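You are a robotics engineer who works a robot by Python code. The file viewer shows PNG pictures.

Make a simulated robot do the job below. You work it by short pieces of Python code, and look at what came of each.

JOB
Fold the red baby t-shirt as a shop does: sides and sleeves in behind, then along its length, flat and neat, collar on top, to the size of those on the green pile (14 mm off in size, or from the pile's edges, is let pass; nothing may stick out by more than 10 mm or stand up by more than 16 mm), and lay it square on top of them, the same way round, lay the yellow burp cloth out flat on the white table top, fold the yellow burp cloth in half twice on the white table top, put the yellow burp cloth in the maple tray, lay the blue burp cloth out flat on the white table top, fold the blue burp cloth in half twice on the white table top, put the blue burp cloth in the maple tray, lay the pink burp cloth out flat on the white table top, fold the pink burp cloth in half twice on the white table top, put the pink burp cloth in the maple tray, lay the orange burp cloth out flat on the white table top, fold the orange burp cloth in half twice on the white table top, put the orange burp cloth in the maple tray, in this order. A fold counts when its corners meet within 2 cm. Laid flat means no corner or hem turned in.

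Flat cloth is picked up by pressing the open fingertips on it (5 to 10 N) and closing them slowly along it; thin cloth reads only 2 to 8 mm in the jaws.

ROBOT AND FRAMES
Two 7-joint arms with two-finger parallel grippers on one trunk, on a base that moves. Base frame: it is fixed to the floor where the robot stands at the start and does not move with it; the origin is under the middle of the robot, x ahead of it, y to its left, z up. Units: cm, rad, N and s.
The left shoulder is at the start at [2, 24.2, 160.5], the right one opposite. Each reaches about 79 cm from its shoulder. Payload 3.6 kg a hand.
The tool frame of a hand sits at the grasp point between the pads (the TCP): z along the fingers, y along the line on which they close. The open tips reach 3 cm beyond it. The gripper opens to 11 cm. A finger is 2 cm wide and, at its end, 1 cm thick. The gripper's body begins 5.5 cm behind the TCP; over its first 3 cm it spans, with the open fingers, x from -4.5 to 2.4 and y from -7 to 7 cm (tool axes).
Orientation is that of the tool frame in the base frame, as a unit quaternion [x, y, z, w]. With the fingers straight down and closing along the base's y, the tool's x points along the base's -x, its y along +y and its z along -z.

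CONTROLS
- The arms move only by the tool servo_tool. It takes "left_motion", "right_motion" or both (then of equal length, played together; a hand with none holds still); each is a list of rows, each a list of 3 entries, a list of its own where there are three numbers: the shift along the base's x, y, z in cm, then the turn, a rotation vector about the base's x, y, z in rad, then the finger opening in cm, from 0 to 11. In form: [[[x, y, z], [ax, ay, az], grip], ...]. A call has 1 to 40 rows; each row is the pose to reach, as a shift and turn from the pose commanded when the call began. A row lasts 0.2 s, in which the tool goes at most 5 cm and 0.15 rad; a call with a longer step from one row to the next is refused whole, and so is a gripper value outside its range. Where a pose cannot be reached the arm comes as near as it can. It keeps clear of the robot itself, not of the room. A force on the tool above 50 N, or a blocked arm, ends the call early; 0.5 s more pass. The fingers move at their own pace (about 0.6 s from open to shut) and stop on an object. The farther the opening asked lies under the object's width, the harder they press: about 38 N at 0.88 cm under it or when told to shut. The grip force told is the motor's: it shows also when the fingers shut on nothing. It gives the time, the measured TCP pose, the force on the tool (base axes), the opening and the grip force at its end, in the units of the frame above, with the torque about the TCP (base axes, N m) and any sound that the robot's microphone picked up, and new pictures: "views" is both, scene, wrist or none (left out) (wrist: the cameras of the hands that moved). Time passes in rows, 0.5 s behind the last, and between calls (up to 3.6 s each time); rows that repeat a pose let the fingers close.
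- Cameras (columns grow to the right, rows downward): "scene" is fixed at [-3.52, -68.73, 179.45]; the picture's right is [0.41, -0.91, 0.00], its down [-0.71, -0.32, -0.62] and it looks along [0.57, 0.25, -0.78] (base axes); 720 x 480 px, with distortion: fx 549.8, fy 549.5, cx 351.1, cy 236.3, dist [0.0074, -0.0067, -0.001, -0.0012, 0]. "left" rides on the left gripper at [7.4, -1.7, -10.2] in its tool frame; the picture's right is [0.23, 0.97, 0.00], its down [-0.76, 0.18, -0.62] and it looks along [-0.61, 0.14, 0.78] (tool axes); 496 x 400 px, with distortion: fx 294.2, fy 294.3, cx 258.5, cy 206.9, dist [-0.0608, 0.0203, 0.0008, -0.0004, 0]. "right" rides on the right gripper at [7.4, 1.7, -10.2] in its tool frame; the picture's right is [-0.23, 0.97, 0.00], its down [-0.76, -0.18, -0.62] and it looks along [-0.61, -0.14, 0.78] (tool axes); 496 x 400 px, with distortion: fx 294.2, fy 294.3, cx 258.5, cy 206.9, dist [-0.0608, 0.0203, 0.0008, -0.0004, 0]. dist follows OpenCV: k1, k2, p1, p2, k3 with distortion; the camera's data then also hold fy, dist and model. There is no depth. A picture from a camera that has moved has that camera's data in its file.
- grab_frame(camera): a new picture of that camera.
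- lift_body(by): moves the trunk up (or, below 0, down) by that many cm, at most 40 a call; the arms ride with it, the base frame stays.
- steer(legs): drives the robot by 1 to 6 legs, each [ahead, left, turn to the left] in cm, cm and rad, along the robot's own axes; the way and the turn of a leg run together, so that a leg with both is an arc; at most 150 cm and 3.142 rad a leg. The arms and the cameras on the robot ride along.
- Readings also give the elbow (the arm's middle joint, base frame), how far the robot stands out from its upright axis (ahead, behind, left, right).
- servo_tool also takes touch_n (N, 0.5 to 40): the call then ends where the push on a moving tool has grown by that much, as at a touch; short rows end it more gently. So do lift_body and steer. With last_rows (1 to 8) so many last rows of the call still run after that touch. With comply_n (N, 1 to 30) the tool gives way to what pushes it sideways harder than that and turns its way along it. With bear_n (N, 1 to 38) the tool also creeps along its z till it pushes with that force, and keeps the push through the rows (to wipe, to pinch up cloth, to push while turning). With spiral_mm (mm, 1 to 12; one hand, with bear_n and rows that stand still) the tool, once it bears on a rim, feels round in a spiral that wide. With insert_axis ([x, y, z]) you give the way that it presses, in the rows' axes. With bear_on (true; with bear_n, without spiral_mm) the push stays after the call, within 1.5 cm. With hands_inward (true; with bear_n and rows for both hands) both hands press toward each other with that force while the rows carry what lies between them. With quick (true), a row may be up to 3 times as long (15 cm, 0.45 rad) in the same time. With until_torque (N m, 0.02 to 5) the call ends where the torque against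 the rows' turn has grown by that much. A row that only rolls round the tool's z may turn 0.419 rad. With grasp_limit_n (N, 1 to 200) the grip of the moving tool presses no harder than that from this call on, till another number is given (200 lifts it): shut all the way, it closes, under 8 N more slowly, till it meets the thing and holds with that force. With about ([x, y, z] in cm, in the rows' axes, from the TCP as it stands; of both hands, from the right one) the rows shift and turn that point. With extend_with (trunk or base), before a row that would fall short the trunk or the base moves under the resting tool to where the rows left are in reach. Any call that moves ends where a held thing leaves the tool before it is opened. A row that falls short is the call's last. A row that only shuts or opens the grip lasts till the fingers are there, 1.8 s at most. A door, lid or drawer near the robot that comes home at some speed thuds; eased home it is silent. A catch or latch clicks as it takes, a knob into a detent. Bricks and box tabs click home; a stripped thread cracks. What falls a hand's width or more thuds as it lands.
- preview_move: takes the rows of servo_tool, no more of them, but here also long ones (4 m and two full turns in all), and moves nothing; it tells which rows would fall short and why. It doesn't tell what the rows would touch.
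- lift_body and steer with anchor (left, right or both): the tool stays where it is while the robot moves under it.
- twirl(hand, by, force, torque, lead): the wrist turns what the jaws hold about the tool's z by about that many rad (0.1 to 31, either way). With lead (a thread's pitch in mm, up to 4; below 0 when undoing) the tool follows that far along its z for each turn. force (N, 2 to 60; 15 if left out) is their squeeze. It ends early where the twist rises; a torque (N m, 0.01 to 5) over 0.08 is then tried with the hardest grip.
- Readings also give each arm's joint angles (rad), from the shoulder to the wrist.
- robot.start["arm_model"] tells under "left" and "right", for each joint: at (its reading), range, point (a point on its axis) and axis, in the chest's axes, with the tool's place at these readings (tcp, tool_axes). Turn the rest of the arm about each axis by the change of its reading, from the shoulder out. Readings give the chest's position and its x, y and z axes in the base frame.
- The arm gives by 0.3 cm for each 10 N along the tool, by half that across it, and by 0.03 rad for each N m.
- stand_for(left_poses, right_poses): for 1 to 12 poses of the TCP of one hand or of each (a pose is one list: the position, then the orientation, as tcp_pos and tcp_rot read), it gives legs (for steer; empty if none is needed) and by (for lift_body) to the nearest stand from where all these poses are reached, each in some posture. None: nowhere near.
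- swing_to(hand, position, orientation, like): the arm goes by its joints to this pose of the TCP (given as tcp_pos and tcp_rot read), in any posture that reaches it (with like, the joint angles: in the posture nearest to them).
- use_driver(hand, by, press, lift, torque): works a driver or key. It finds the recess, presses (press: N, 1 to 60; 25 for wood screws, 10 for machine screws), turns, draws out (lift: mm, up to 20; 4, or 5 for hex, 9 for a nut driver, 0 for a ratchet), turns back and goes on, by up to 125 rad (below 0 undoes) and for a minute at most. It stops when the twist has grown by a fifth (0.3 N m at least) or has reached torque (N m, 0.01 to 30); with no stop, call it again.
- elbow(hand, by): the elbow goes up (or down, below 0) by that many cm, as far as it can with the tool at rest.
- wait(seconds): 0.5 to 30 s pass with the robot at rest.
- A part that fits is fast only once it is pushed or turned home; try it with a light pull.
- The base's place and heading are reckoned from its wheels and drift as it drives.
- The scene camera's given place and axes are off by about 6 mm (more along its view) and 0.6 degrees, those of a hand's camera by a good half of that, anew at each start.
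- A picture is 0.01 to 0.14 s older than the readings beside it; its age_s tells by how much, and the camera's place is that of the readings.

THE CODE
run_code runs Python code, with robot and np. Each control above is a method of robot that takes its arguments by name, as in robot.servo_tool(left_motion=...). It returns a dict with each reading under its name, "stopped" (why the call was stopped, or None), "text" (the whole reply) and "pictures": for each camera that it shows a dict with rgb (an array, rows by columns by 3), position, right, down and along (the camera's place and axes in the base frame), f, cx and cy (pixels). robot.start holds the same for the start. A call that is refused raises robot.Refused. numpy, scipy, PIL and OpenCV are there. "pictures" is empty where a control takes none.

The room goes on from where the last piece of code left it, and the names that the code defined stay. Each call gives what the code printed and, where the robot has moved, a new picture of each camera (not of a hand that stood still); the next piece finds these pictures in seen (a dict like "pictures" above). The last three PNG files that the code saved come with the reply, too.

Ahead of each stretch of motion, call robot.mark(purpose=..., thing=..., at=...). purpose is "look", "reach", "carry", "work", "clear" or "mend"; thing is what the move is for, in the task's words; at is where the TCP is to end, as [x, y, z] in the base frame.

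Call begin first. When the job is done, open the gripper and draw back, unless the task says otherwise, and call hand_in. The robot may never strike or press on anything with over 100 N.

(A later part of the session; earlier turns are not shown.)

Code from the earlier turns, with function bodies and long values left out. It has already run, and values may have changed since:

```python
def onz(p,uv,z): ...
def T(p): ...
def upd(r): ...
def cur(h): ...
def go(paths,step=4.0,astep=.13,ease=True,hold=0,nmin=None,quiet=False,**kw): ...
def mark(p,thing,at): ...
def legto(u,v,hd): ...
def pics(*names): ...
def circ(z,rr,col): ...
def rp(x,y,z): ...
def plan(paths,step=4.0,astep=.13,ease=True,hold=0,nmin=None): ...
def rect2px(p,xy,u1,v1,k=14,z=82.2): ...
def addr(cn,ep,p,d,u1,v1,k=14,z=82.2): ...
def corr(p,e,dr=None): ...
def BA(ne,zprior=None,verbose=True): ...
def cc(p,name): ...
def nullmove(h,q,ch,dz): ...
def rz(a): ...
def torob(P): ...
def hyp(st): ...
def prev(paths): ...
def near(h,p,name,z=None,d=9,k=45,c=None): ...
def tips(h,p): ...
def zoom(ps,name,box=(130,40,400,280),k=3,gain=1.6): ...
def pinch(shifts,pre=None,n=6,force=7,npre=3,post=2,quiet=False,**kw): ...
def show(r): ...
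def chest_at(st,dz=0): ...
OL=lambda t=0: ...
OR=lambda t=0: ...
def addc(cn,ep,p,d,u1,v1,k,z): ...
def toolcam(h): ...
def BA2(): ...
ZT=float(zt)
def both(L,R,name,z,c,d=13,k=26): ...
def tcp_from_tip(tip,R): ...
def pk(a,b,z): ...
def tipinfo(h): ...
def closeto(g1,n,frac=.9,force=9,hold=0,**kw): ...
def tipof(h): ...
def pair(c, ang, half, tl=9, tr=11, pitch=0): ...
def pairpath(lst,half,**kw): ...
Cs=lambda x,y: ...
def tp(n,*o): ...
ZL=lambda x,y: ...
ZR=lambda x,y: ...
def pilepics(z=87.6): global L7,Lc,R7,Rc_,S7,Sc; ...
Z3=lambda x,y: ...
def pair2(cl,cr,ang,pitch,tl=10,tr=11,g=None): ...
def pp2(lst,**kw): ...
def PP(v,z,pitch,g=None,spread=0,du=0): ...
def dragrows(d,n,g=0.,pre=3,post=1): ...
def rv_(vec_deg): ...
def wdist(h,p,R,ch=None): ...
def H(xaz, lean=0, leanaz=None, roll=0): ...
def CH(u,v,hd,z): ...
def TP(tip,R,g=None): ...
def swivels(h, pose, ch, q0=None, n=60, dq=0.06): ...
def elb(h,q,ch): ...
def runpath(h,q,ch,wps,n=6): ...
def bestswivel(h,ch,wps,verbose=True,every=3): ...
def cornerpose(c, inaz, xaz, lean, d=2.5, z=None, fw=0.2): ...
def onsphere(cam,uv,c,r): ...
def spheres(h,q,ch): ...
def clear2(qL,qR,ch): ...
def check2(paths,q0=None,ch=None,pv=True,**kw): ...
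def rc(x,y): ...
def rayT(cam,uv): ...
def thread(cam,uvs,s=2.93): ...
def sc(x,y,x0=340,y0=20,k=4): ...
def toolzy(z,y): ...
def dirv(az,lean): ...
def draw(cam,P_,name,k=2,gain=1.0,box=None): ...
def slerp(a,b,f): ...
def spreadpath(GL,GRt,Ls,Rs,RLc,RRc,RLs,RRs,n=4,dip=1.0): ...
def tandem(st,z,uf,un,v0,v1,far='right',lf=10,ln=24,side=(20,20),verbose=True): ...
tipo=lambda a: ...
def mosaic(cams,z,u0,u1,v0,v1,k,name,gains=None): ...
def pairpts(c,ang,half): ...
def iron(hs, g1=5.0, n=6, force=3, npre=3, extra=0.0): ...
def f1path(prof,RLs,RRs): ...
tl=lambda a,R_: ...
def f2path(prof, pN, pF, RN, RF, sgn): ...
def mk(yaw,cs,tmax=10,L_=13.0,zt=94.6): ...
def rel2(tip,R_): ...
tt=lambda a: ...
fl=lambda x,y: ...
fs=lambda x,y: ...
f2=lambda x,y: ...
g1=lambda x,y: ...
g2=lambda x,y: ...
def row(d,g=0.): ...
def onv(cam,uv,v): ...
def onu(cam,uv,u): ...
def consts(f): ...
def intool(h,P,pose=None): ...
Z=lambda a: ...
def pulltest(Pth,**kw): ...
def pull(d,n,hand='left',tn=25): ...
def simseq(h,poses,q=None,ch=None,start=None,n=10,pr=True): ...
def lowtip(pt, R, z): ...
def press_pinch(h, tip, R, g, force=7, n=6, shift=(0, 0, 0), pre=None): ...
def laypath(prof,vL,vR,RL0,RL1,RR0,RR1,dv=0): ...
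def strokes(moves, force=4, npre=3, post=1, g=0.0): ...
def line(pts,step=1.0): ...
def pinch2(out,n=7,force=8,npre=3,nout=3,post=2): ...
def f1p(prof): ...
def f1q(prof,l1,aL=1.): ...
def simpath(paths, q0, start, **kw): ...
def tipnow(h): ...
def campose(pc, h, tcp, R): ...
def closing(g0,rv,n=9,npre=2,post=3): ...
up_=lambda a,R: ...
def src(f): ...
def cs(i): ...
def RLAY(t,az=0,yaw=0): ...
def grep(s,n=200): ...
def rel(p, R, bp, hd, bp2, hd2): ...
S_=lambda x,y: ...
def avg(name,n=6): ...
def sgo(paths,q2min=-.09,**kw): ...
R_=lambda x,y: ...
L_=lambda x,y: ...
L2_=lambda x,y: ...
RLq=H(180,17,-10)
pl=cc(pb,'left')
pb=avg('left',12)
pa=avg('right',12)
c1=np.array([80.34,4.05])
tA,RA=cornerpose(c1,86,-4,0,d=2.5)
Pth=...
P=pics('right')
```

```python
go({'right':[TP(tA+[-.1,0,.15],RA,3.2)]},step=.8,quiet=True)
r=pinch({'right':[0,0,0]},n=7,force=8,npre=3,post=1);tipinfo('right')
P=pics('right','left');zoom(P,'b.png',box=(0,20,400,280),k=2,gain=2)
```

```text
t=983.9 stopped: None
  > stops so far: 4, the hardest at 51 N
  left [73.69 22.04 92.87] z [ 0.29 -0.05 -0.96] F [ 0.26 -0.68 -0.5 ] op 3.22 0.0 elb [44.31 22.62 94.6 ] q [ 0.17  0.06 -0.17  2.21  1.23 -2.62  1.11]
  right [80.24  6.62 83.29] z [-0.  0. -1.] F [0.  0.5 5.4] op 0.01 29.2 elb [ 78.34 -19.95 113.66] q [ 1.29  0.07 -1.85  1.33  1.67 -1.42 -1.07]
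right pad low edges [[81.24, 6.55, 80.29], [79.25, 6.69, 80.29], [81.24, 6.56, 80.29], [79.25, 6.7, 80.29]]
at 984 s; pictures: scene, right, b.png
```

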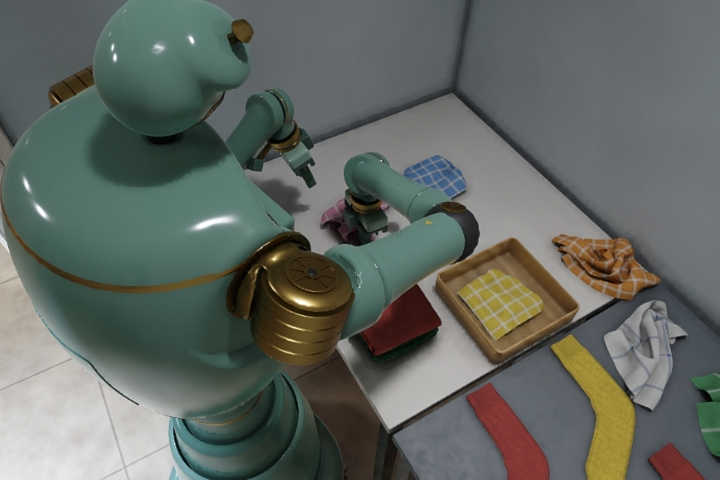

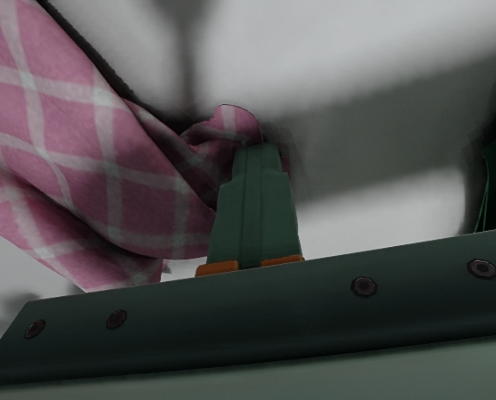

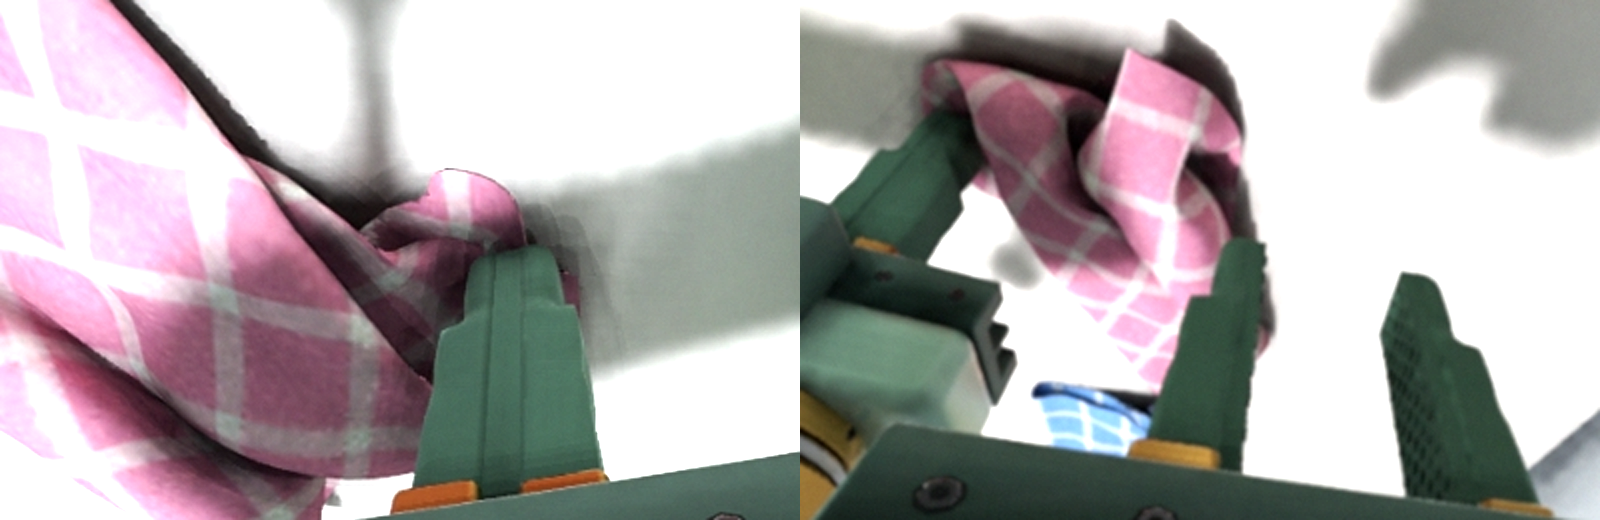

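```python
mark('work','pink burp cloth',cur('right')[0]+[0,-.5,2.5])
r=upd(robot.servo_tool(right_motion=[row([0,0,.4]),row([0,-.1,1.3]),row([0,-.4,2.5])],views='none'));show(r)
P=pics('right','left');zoom(P,'b.png',box=(0,0,400,280),k=2,gain=1.8)
near('right',P[0],'a.png',z=ZT+.6,c=tA,d=7,k=50);
```

```text
t=984.9 stopped: None
  > stops so far: 4, the hardest at 51 N
  left [73.75 22.03 92.86] z [ 0.29 -0.05 -0.96] F [-0.66 -0.12  0.7 ] op 3.22 0.1 elb [44.31 22.62 94.6 ] q [ 0.17  0.06 -0.17  2.21  1.23 -2.62  1.11]
  right [80.53  6.11 85.62] z [-0.  0. -1.] F [ 0.39 -0.7  -0.2 ] op 0.01 29.4 elb [ 78.82 -21.1  114.78] q [ 1.34  0.1  -1.84  1.41  1.71 -1.46 -1.03]
at 985 s; pictures: scene, right, b.png, a.png
```

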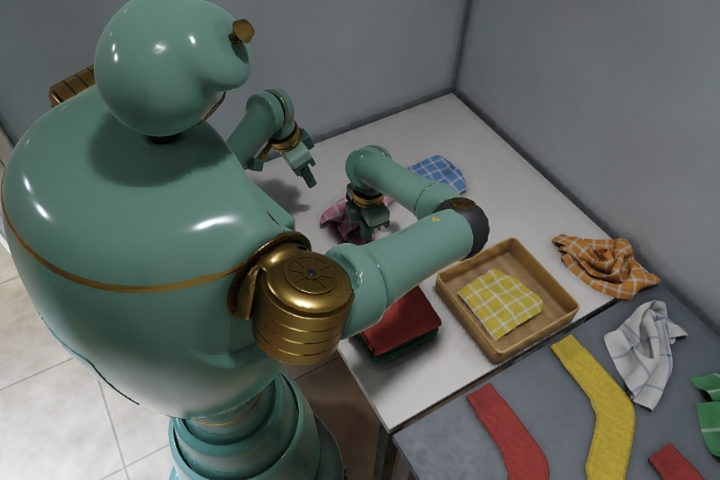

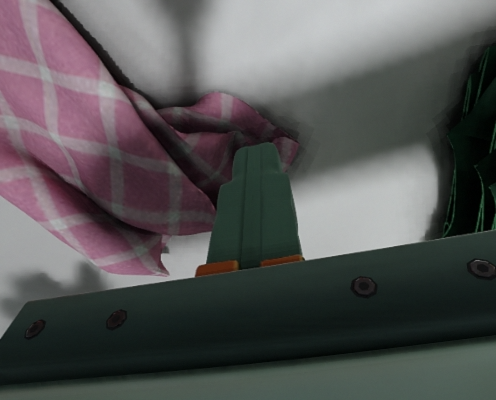

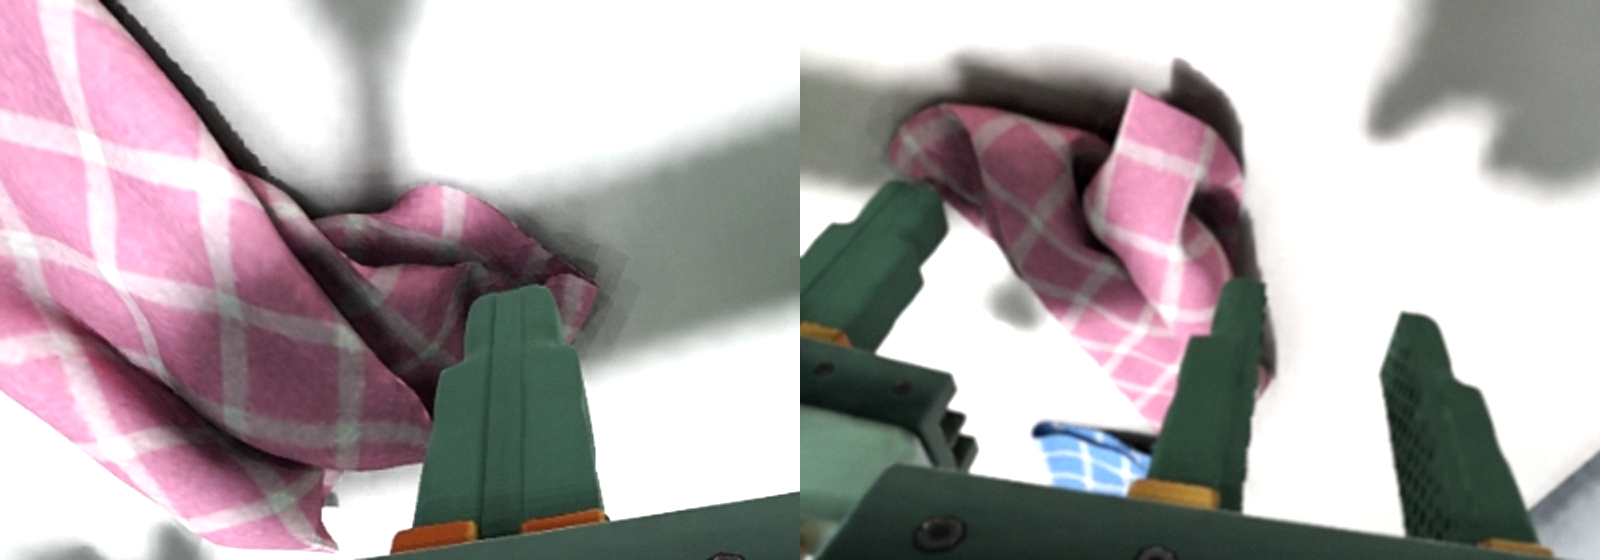

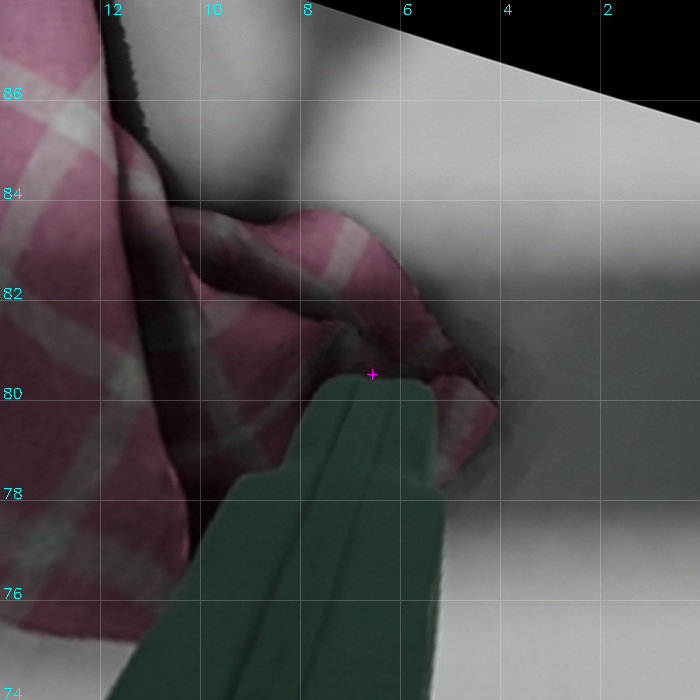

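```python
RA2=H(-96,0);tA=np.array([80.3,6.1,ZT+.15])
Pth={'right':[TP([80.5,5.6,84.3],slerp(RA,RA2,.45),2.2),TP([80.4,5.8,84],slerp(RA,RA2,.9),3.8),TP(tA+[0,0,2.2],RA2,3.8)]}
mark('mend','pink burp cloth',tcp_from_tip(tA,RA2))
r=sgo(Pth,step=2,astep=.14)
P=pics('right');near('right',P[0],'a.png',z=ZT+.6,c=tA,d=7,k=50);zoom(P,'b.png',box=(130,20,400,280),k=3,gain=2)
```

```text
t=988.2 stopped: None
  > stops so far: 4, the hardest at 51 N
  left [73.75 22.03 92.86] z [ 0.29 -0.05 -0.96] F [-0.04  0.22  0.1 ] op 3.22 0.1 elb [44.29 22.98 94.39] q [ 0.17  0.06 -0.16  2.21  1.24 -2.63  1.12]
  right [80.2   6.18 85.2 ] z [-0. -0. -1.] F [ 0.18  0.26 -0.1 ] op 3.79 0.1 elb [ 79.4  -19.96 116.42] q [ 1.41  0.07 -1.94  1.41  1.75 -1.36  0.57]
at 988 s; pictures: scene, right, a.png, b.png
```

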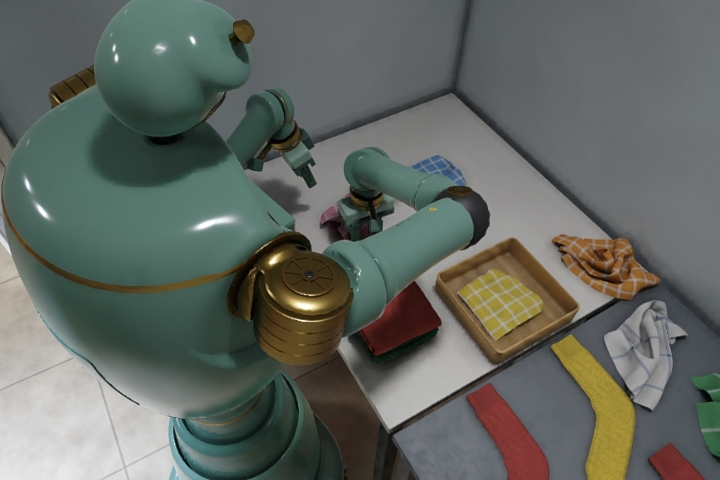

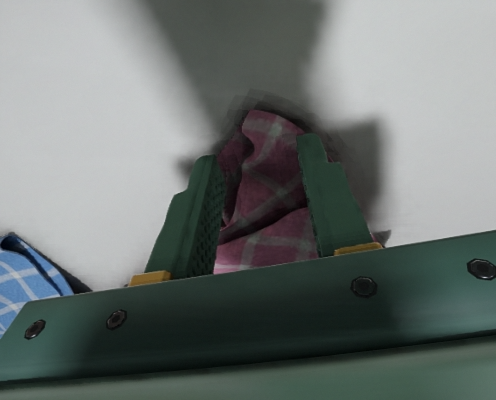

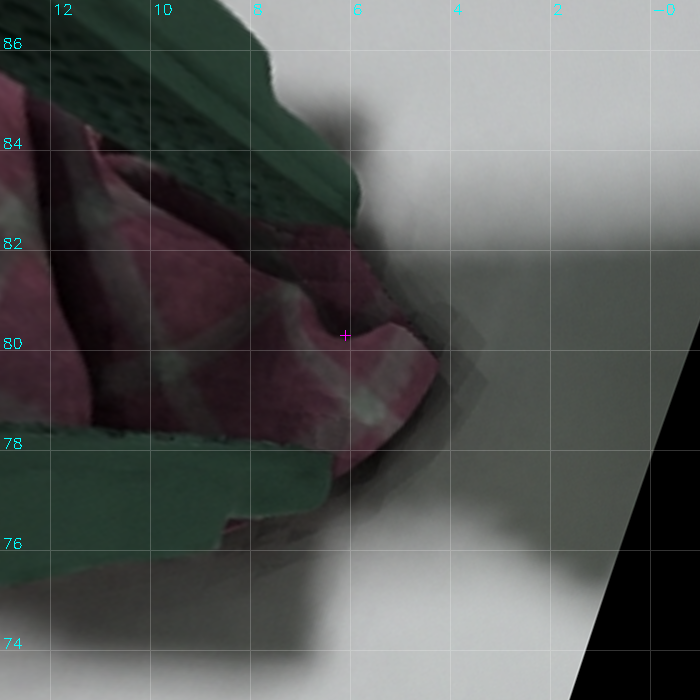

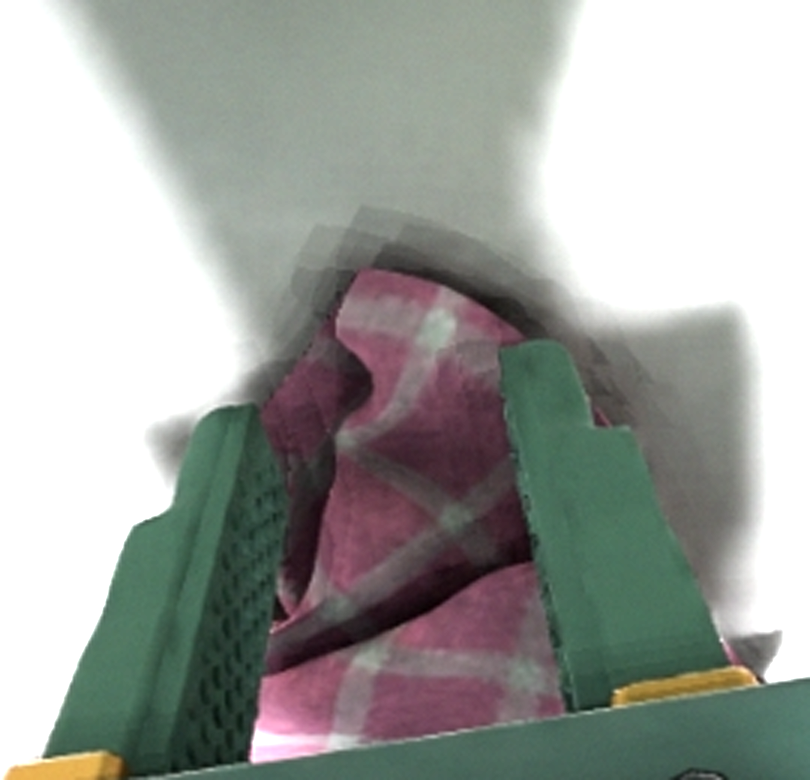

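```python
go({'right':[TP([80.25,5.9,ZT+.3],RA2,3.8)]},step=.8,quiet=True)
r=pinch({'right':[0,0,0]},n=7,force=7,npre=2,post=1);tipinfo('right')
if r['right_opening']>.05:
    mark('work','pink burp cloth',cur('right')[0]+[0,-.5,2.5])
    r=upd(robot.servo_tool(right_motion=[row([0,0,.2]),row([0,0,.5]),row([0,-.1,1.4]),row([.2,-.6,3])],views='none'));show(r)
P=pics('right','left');zoom(P,'b.png',box=(0,0,400,280),k=2,gain=1.8)
```

```text
t=996.7 stopped: None
  > stops so far: 4, the hardest at 51 N
  left [73.69 22.04 92.84] z [ 0.29 -0.05 -0.96] F [ 0.44 -0.42  0.6 ] op 3.22 0.1 elb [44.37 22.85 94.51] q [ 0.17  0.06 -0.17  2.21  1.24 -2.63  1.12]
  right [80.11  5.98 83.26] z [ 0.    0.01 -1.  ] F [0.66 0.12 5.6 ] op 0.65 4.4 elb [ 79.08 -20.25 114.89] q [ 1.36  0.07 -1.95  1.37  1.7  -1.33  0.54]
right pad low edges [[79.69, 5.04, 80.25], [79.9, 7.03, 80.27], [80.34, 4.98, 80.25], [80.54, 6.97, 80.27]]
t=998.1 stopped: None
  > stops so far: 4, the hardest at 51 N
  left [73.72 22.07 92.82] z [ 0.29 -0.05 -0.96] F [-0.04 -0.28  1.  ] op 3.22 0.0 elb [44.37 22.85 94.51] q [ 0.17  0.06 -0.17  2.21  1.24 -2.63  1.12]
  right [80.51  5.19 85.94] z [ 0.  0. -1.] F [-1.04  0.23 -0.8 ] op 0.43 38.2 elb [ 80.01 -21.39 116.86] q [ 1.42  0.12 -1.93  1.46  1.74 -1.37  0.58]
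at 998 s; pictures: scene, right, b.png
```

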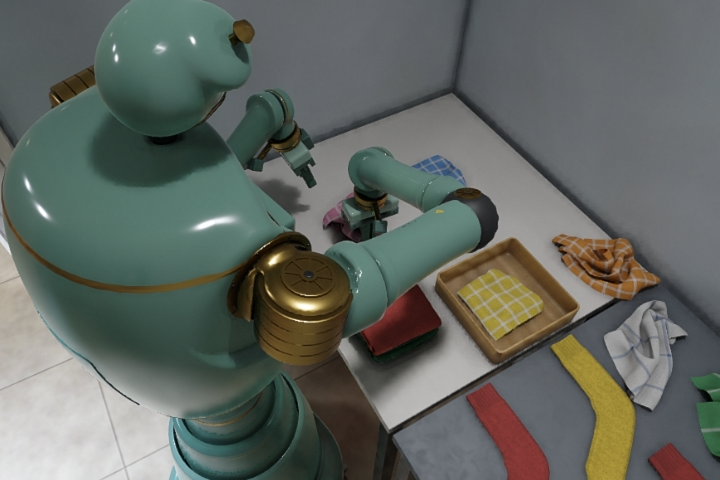

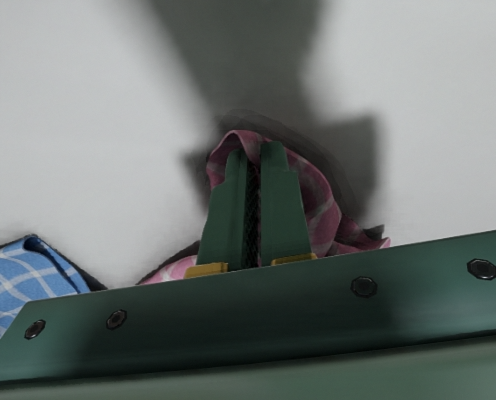

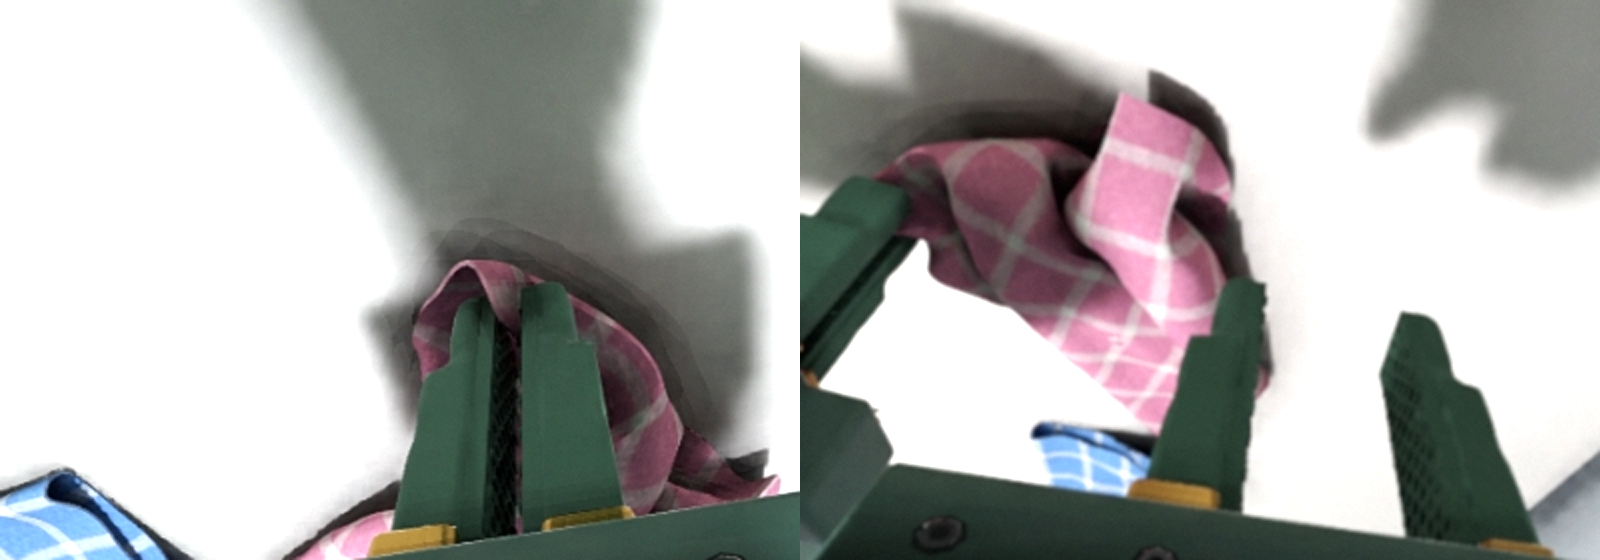

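```python
Pth={'right':[TP([82.5,3.2,88],H(-100,5,20),0),TP([86,1,94],H(-106,12,20),0)]}
mark('work','pink burp cloth',Pth['right'][-1][0])
r=sgo(Pth,step=2)
pa=avg('right',3);pb=avg('left',4);S=pics('scene')[0];pr=cc(pa,'right');pl=cc(pb,'left');ps=cc(S,'scene')
zoom([pa],'a_right.png',box=(0,0,496,280),k=3,gain=1.5)
zoom([pb],'a_left.png',box=(0,0,400,280),k=3.5,gain=1.7)
zoom([S],'a_scene.png',box=(290,140,450,270),k=6,gain=1.4)
```

```text
t=1000.2 stopped: None
  > stops so far: 4, the hardest at 51 N
  left [73.72 22.04 92.83] z [ 0.29 -0.05 -0.96] F [-0.24 -0.18  0.1 ] op 3.22 0.1 elb [44.37 22.85 94.51] q [ 0.17  0.06 -0.17  2.21  1.24 -2.63  1.12]
  right [85.41  0.77 96.95] z [ 0.19  0.07 -0.98] F [-0.38 -0.66 -1.1 ] op 0.42 37.7 elb [ 81.09 -27.88 124.59] q [ 1.67  0.34 -1.9   1.78  1.7  -1.43  0.85]
at 1001 s; pictures: scene, right, a_right.png, a_left.png, a_scene.png
```

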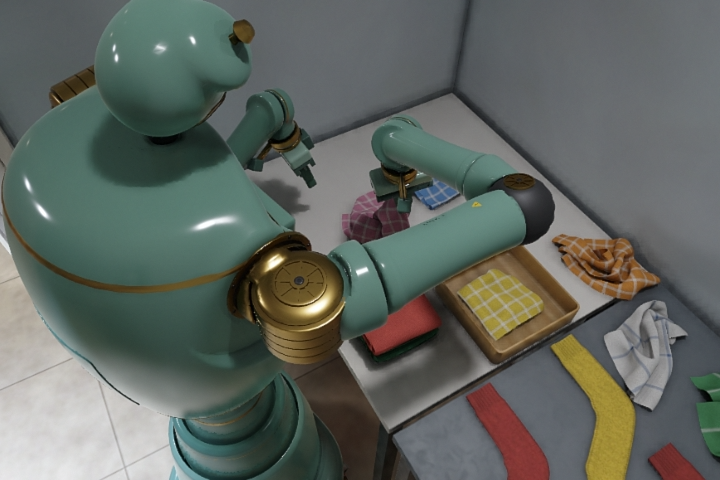

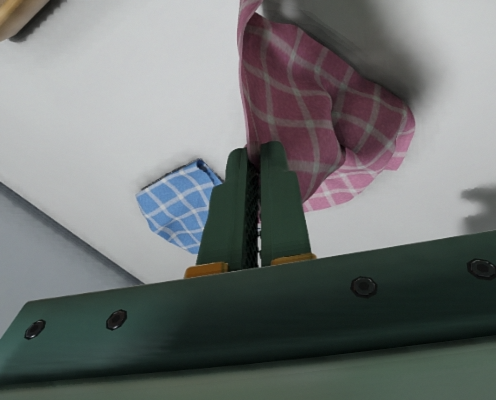

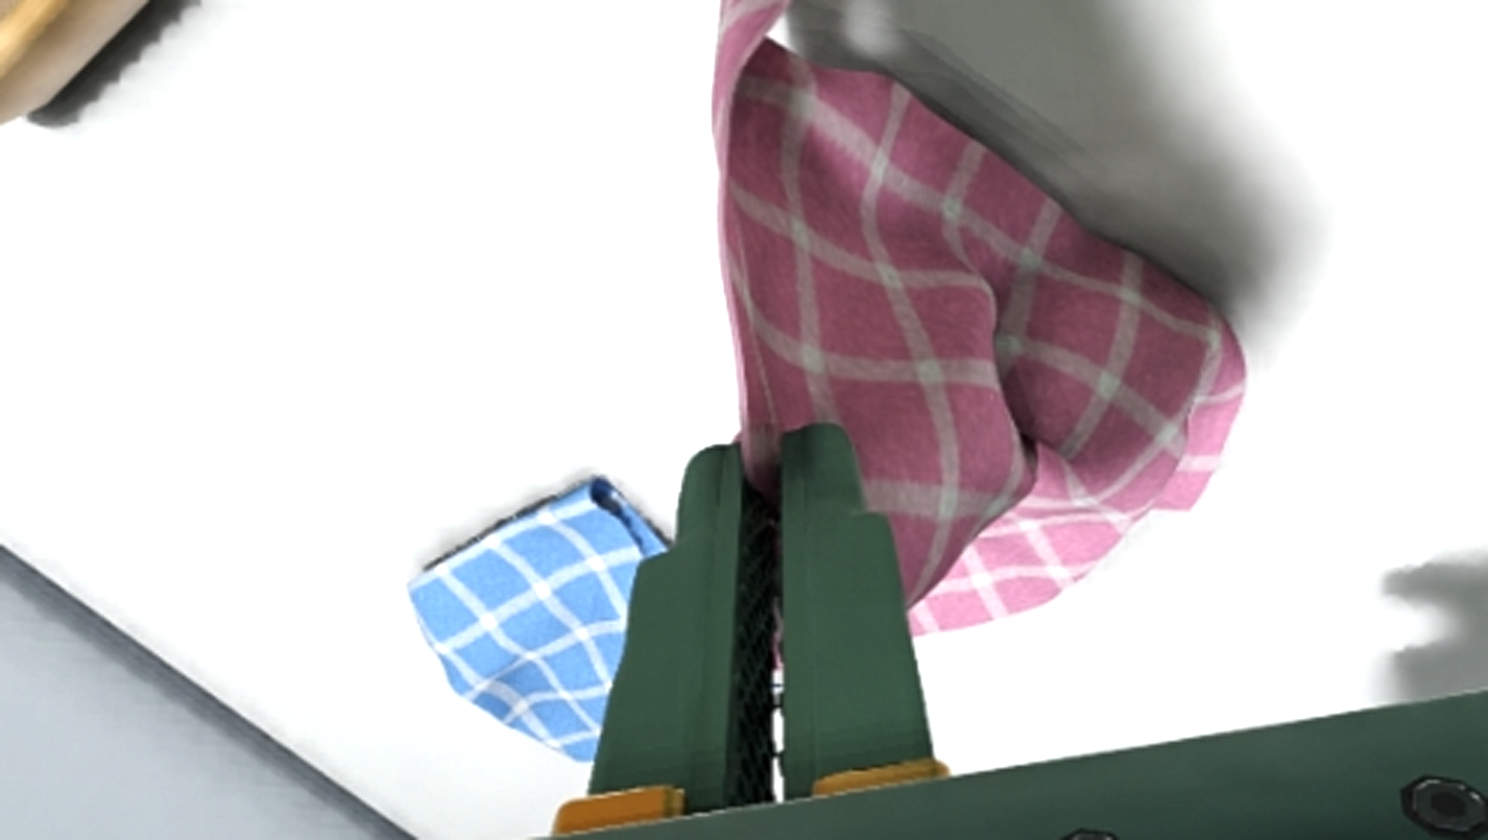

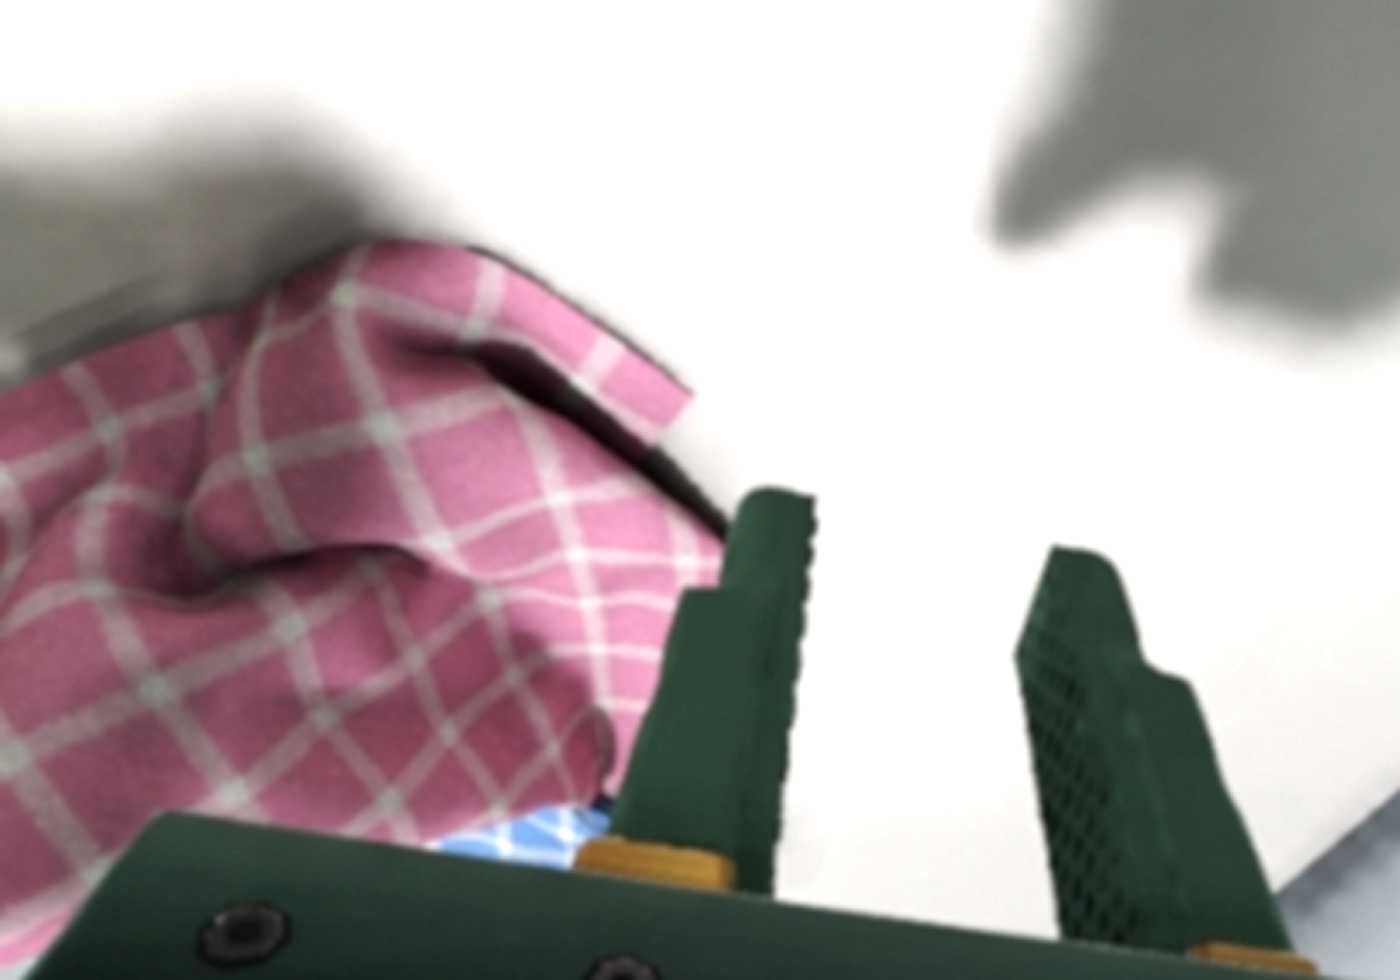

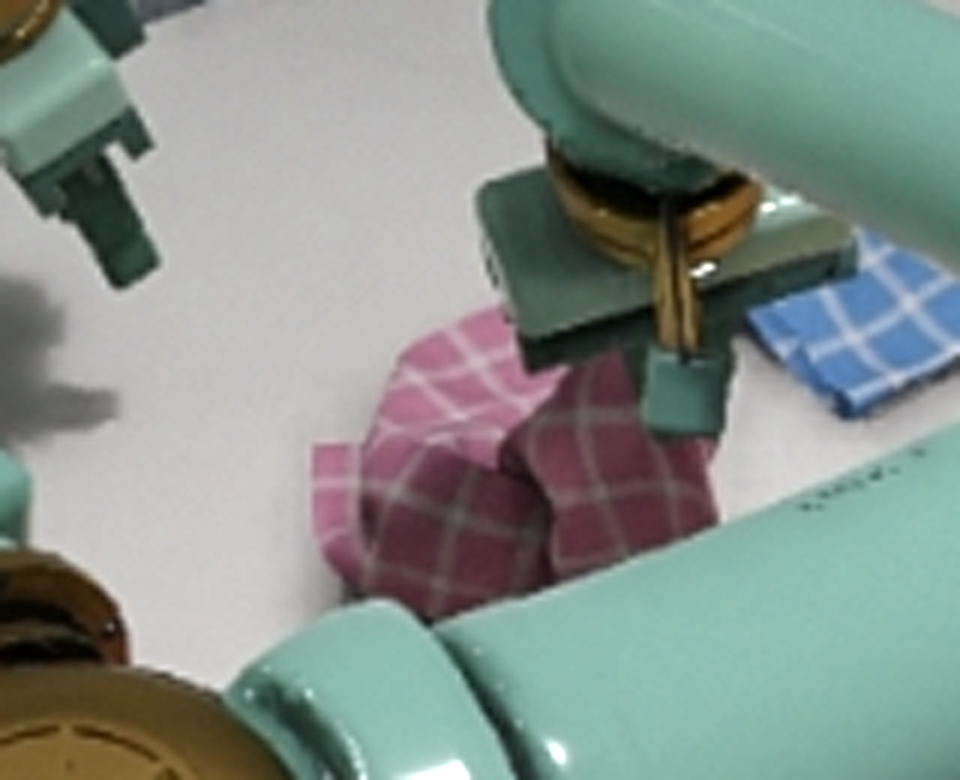

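```python
PR5,PL5,PS5=pr,pl,ps
R_=lambda x,y:(PR5,(x/3,y/3));L_=lambda x,y:(PL5,(x/3.5,y/3.5));S_=lambda x,y:(PS5,(290+x/6,140+y/6))
c2=tp('corner',R_(1190,510),L_(693,393));tp('corner',S_(313,445),L_(693,393))
tp('e3',R_(1212,340),L_(345,298));tp('e4',R_(1130,293),L_(255,345));tp('e5',R_(1028,258),L_(210,390));tp('e6',R_(950,208),L_(108,428));tp('e7',R_(878,163),L_(5,475))
print(T(onz(PR5,(805/3,100/3),83)),T(onz(PR5,(765/3,40/3),83)),T(onz(PR5,(750/3,0),85)))
zoom([pa],'a_right.png',box=(190,0,330,200),k=6,gain=1.9)
zoom([pb],'a_left.png',box=(0,50,250,290),k=5,gain=1.9)
```

```text
corner [80.2  16.61 80.2 ] [0.0, 0.0]
corner [80.11 16.55 80.06] [0.17, 0.17]
e3 [78.49  9.25 81.81] [0.06, 0.06]
e4 [80.2   6.9  81.95] [0.09, 0.09]
e5 [82.36  5.02 81.49] [0.05, 0.05]
e6 [83.62  2.54 82.31] [0.03, 0.03]
e7 [84.58  0.37 83.64] [0.09, 0.09]
[85.56 -1.54 83.  ] [85.77 -3.05 83.  ] [85.19 -4.08 85.  ]
at 1001 s; pictures: a_right.png, a_left.png
```

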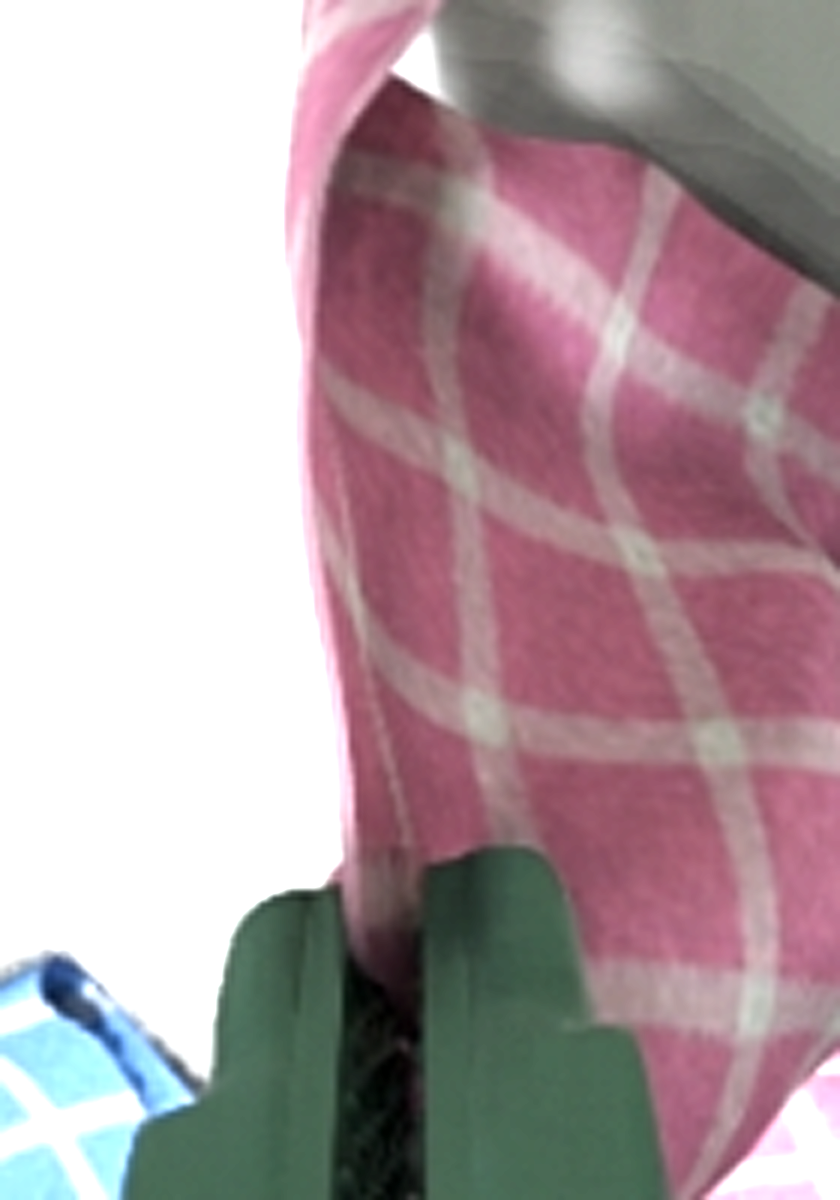

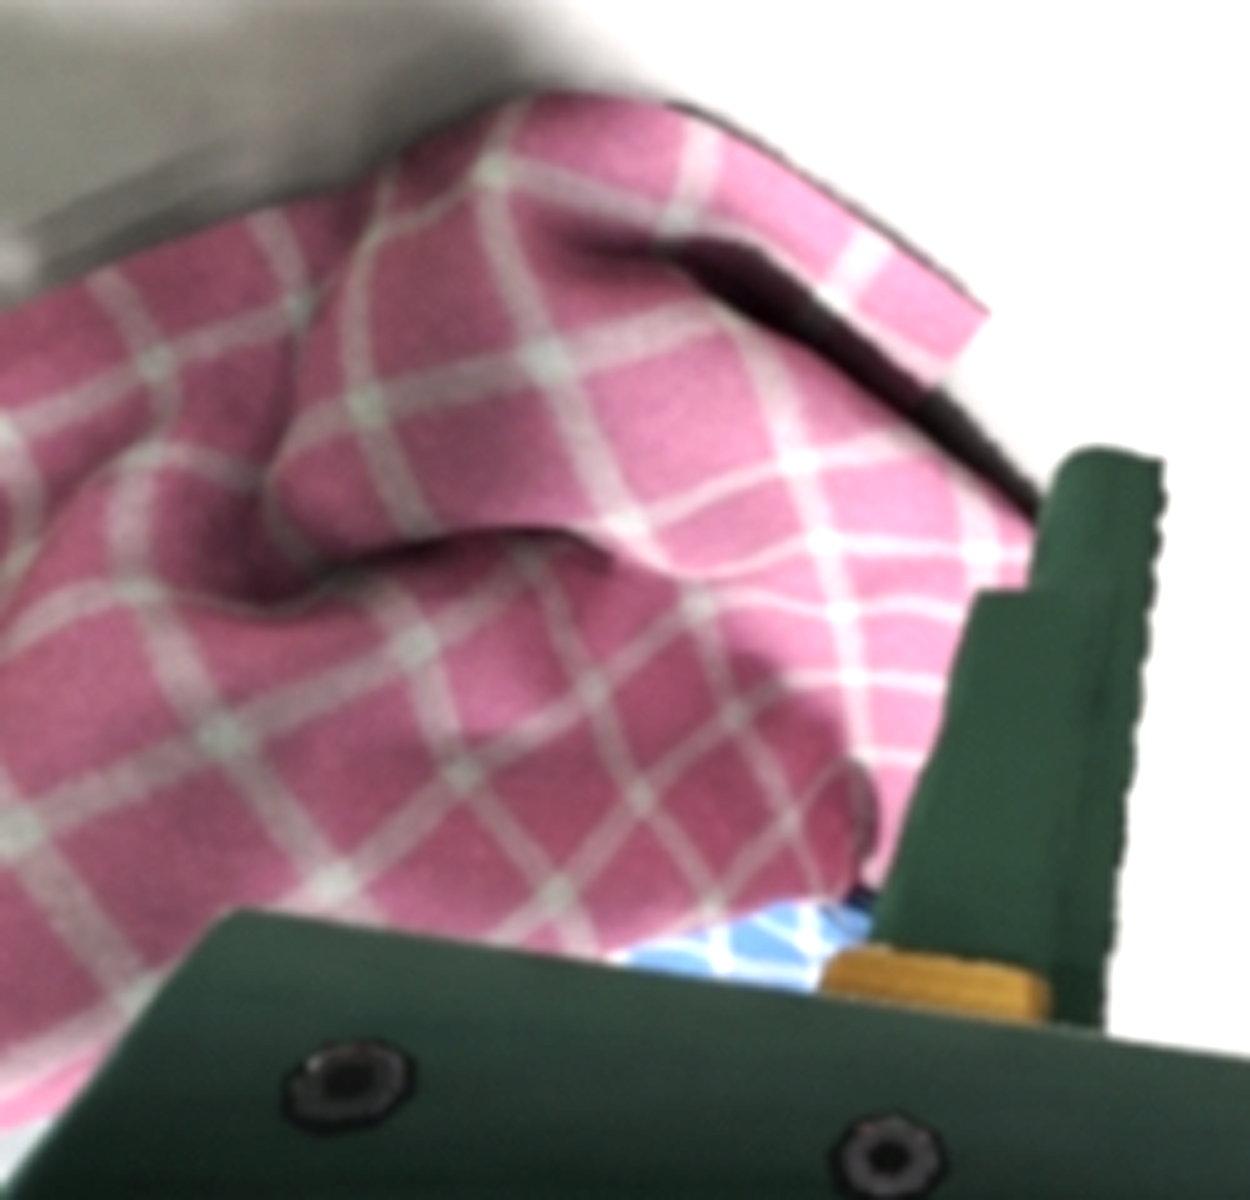

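```python
L5=lambda x,y,z=ZT+.25:T(onz(PL5,(x/5,50+y/5),z))
for p_ in [(990,313),(940,385),(870,232),(705,112),(830,295),(680,228)]: print(p_,L5(*p_))
mosaic([PL5,PR5],ZT+.3,72,92,4,24,36,'m.png',gains=[1.6,1.4])
```

```text
(990, 313) [80.24 16.61 80.19]
(940, 385) [82.08 15.8  80.19]
(870, 232) [79.19 14.56 80.19]
(705, 112) [77.72 12.   80.19]
(830, 295) [80.66 13.86 80.19]
(680, 228) [80.   11.37 80.19]
at 1001 s; pictures: m.png
```

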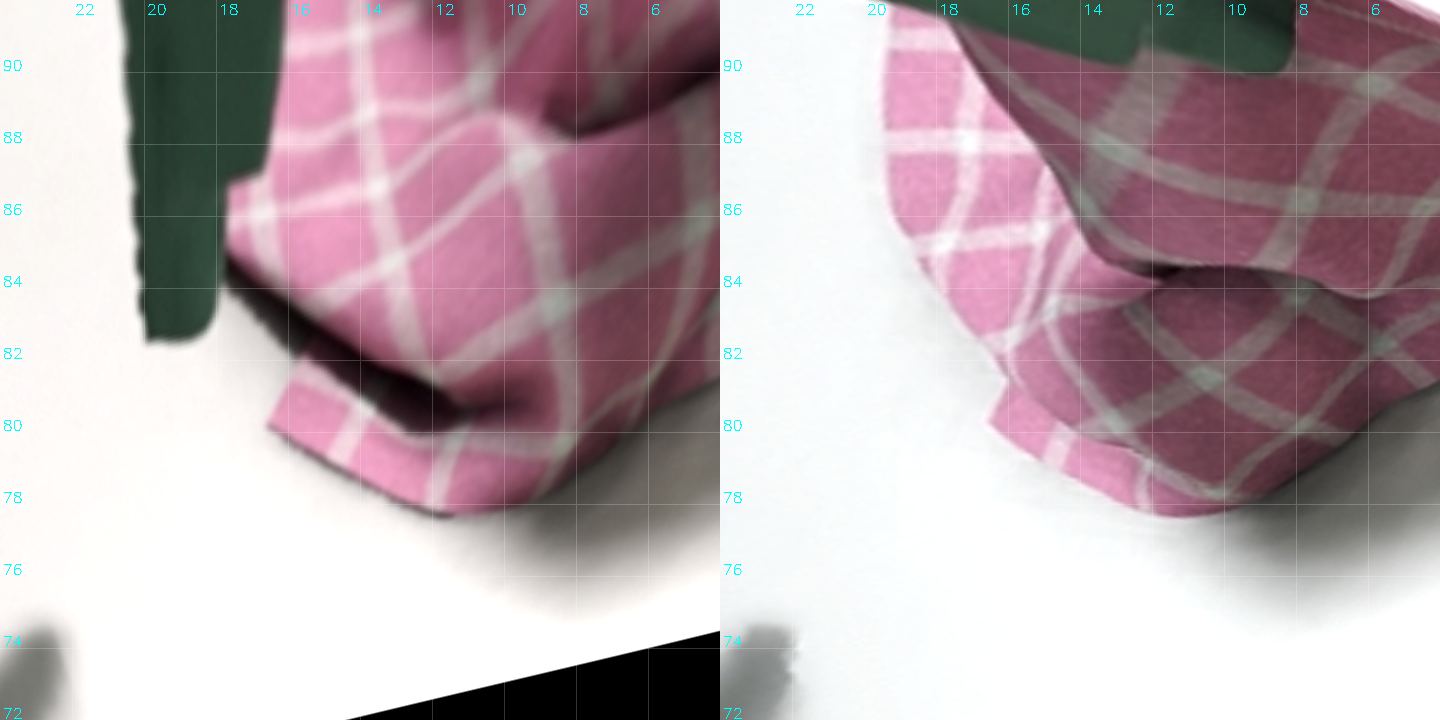

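```python
e1=np.array([-.47,-.88,0]);e2=np.array([.9,-.44,0]);c2=np.array([80.24,16.6,ZT+.1])
RB=H(152,-2);tB=c2+2.55*e1+.85*e2
Pth={'left':[TP(tB-1.2*e2+[0,1.5,5.5],slerp(cur('left')[1],RB,.8),3.2),TP(tB-.3*e2+[0,0,2.2],RB,3.2),TP(tB+[0,0,.8],RB,3.2)]}
q=check2(Pth,step=2.2,pv=False)
mark('reach','pink burp cloth',tcp_from_tip(tB,RB))
r=sgo(Pth,step=2.2);tipinfo('left')
P=pics('left','right');zoom(P,'b.png',box=(130,20,470,280),k=2.5,gain=1.9)
near('left',P[0],'a.png',z=ZT+.25,c=tB,d=6,k=50);
```

```text
left q_end [ 0.44  0.05 -0.53  1.6   1.09 -2.33  0.71] elb [52.2 23.  96.9] | arm max v 29.4, elbow min z 94.7, q2min 0.02 q4min 1.60 q6 -2.68..-2.33 err 0.0
  clearance 3.2 (11, 19) row 8
t=1003.0 stopped: None
  > stops so far: 4, the hardest at 51 N
  left [79.77 13.9  83.72] z [ 0.03 -0.02 -1.  ] F [0.86 0.51 0.3 ] op 3.22 0.0 elb [52.28 22.87 97.12] q [ 0.44  0.04 -0.52  1.61  1.09 -2.33  0.71]
  right [85.41  0.79 96.9 ] z [ 0.19  0.07 -0.98] F [-0.72 -0.03 -0.6 ] op 0.42 38.3 elb [ 81.57 -27.91 124.67] q [ 1.67  0.34 -1.9   1.77  1.7  -1.43  0.85]
left pad low edges [[79.73, 15.72, 80.68], [81.5, 14.79, 80.75], [78.22, 12.88, 80.69], [79.99, 11.94, 80.77]]
at 1003 s; pictures: scene, left, b.png, a.png
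```

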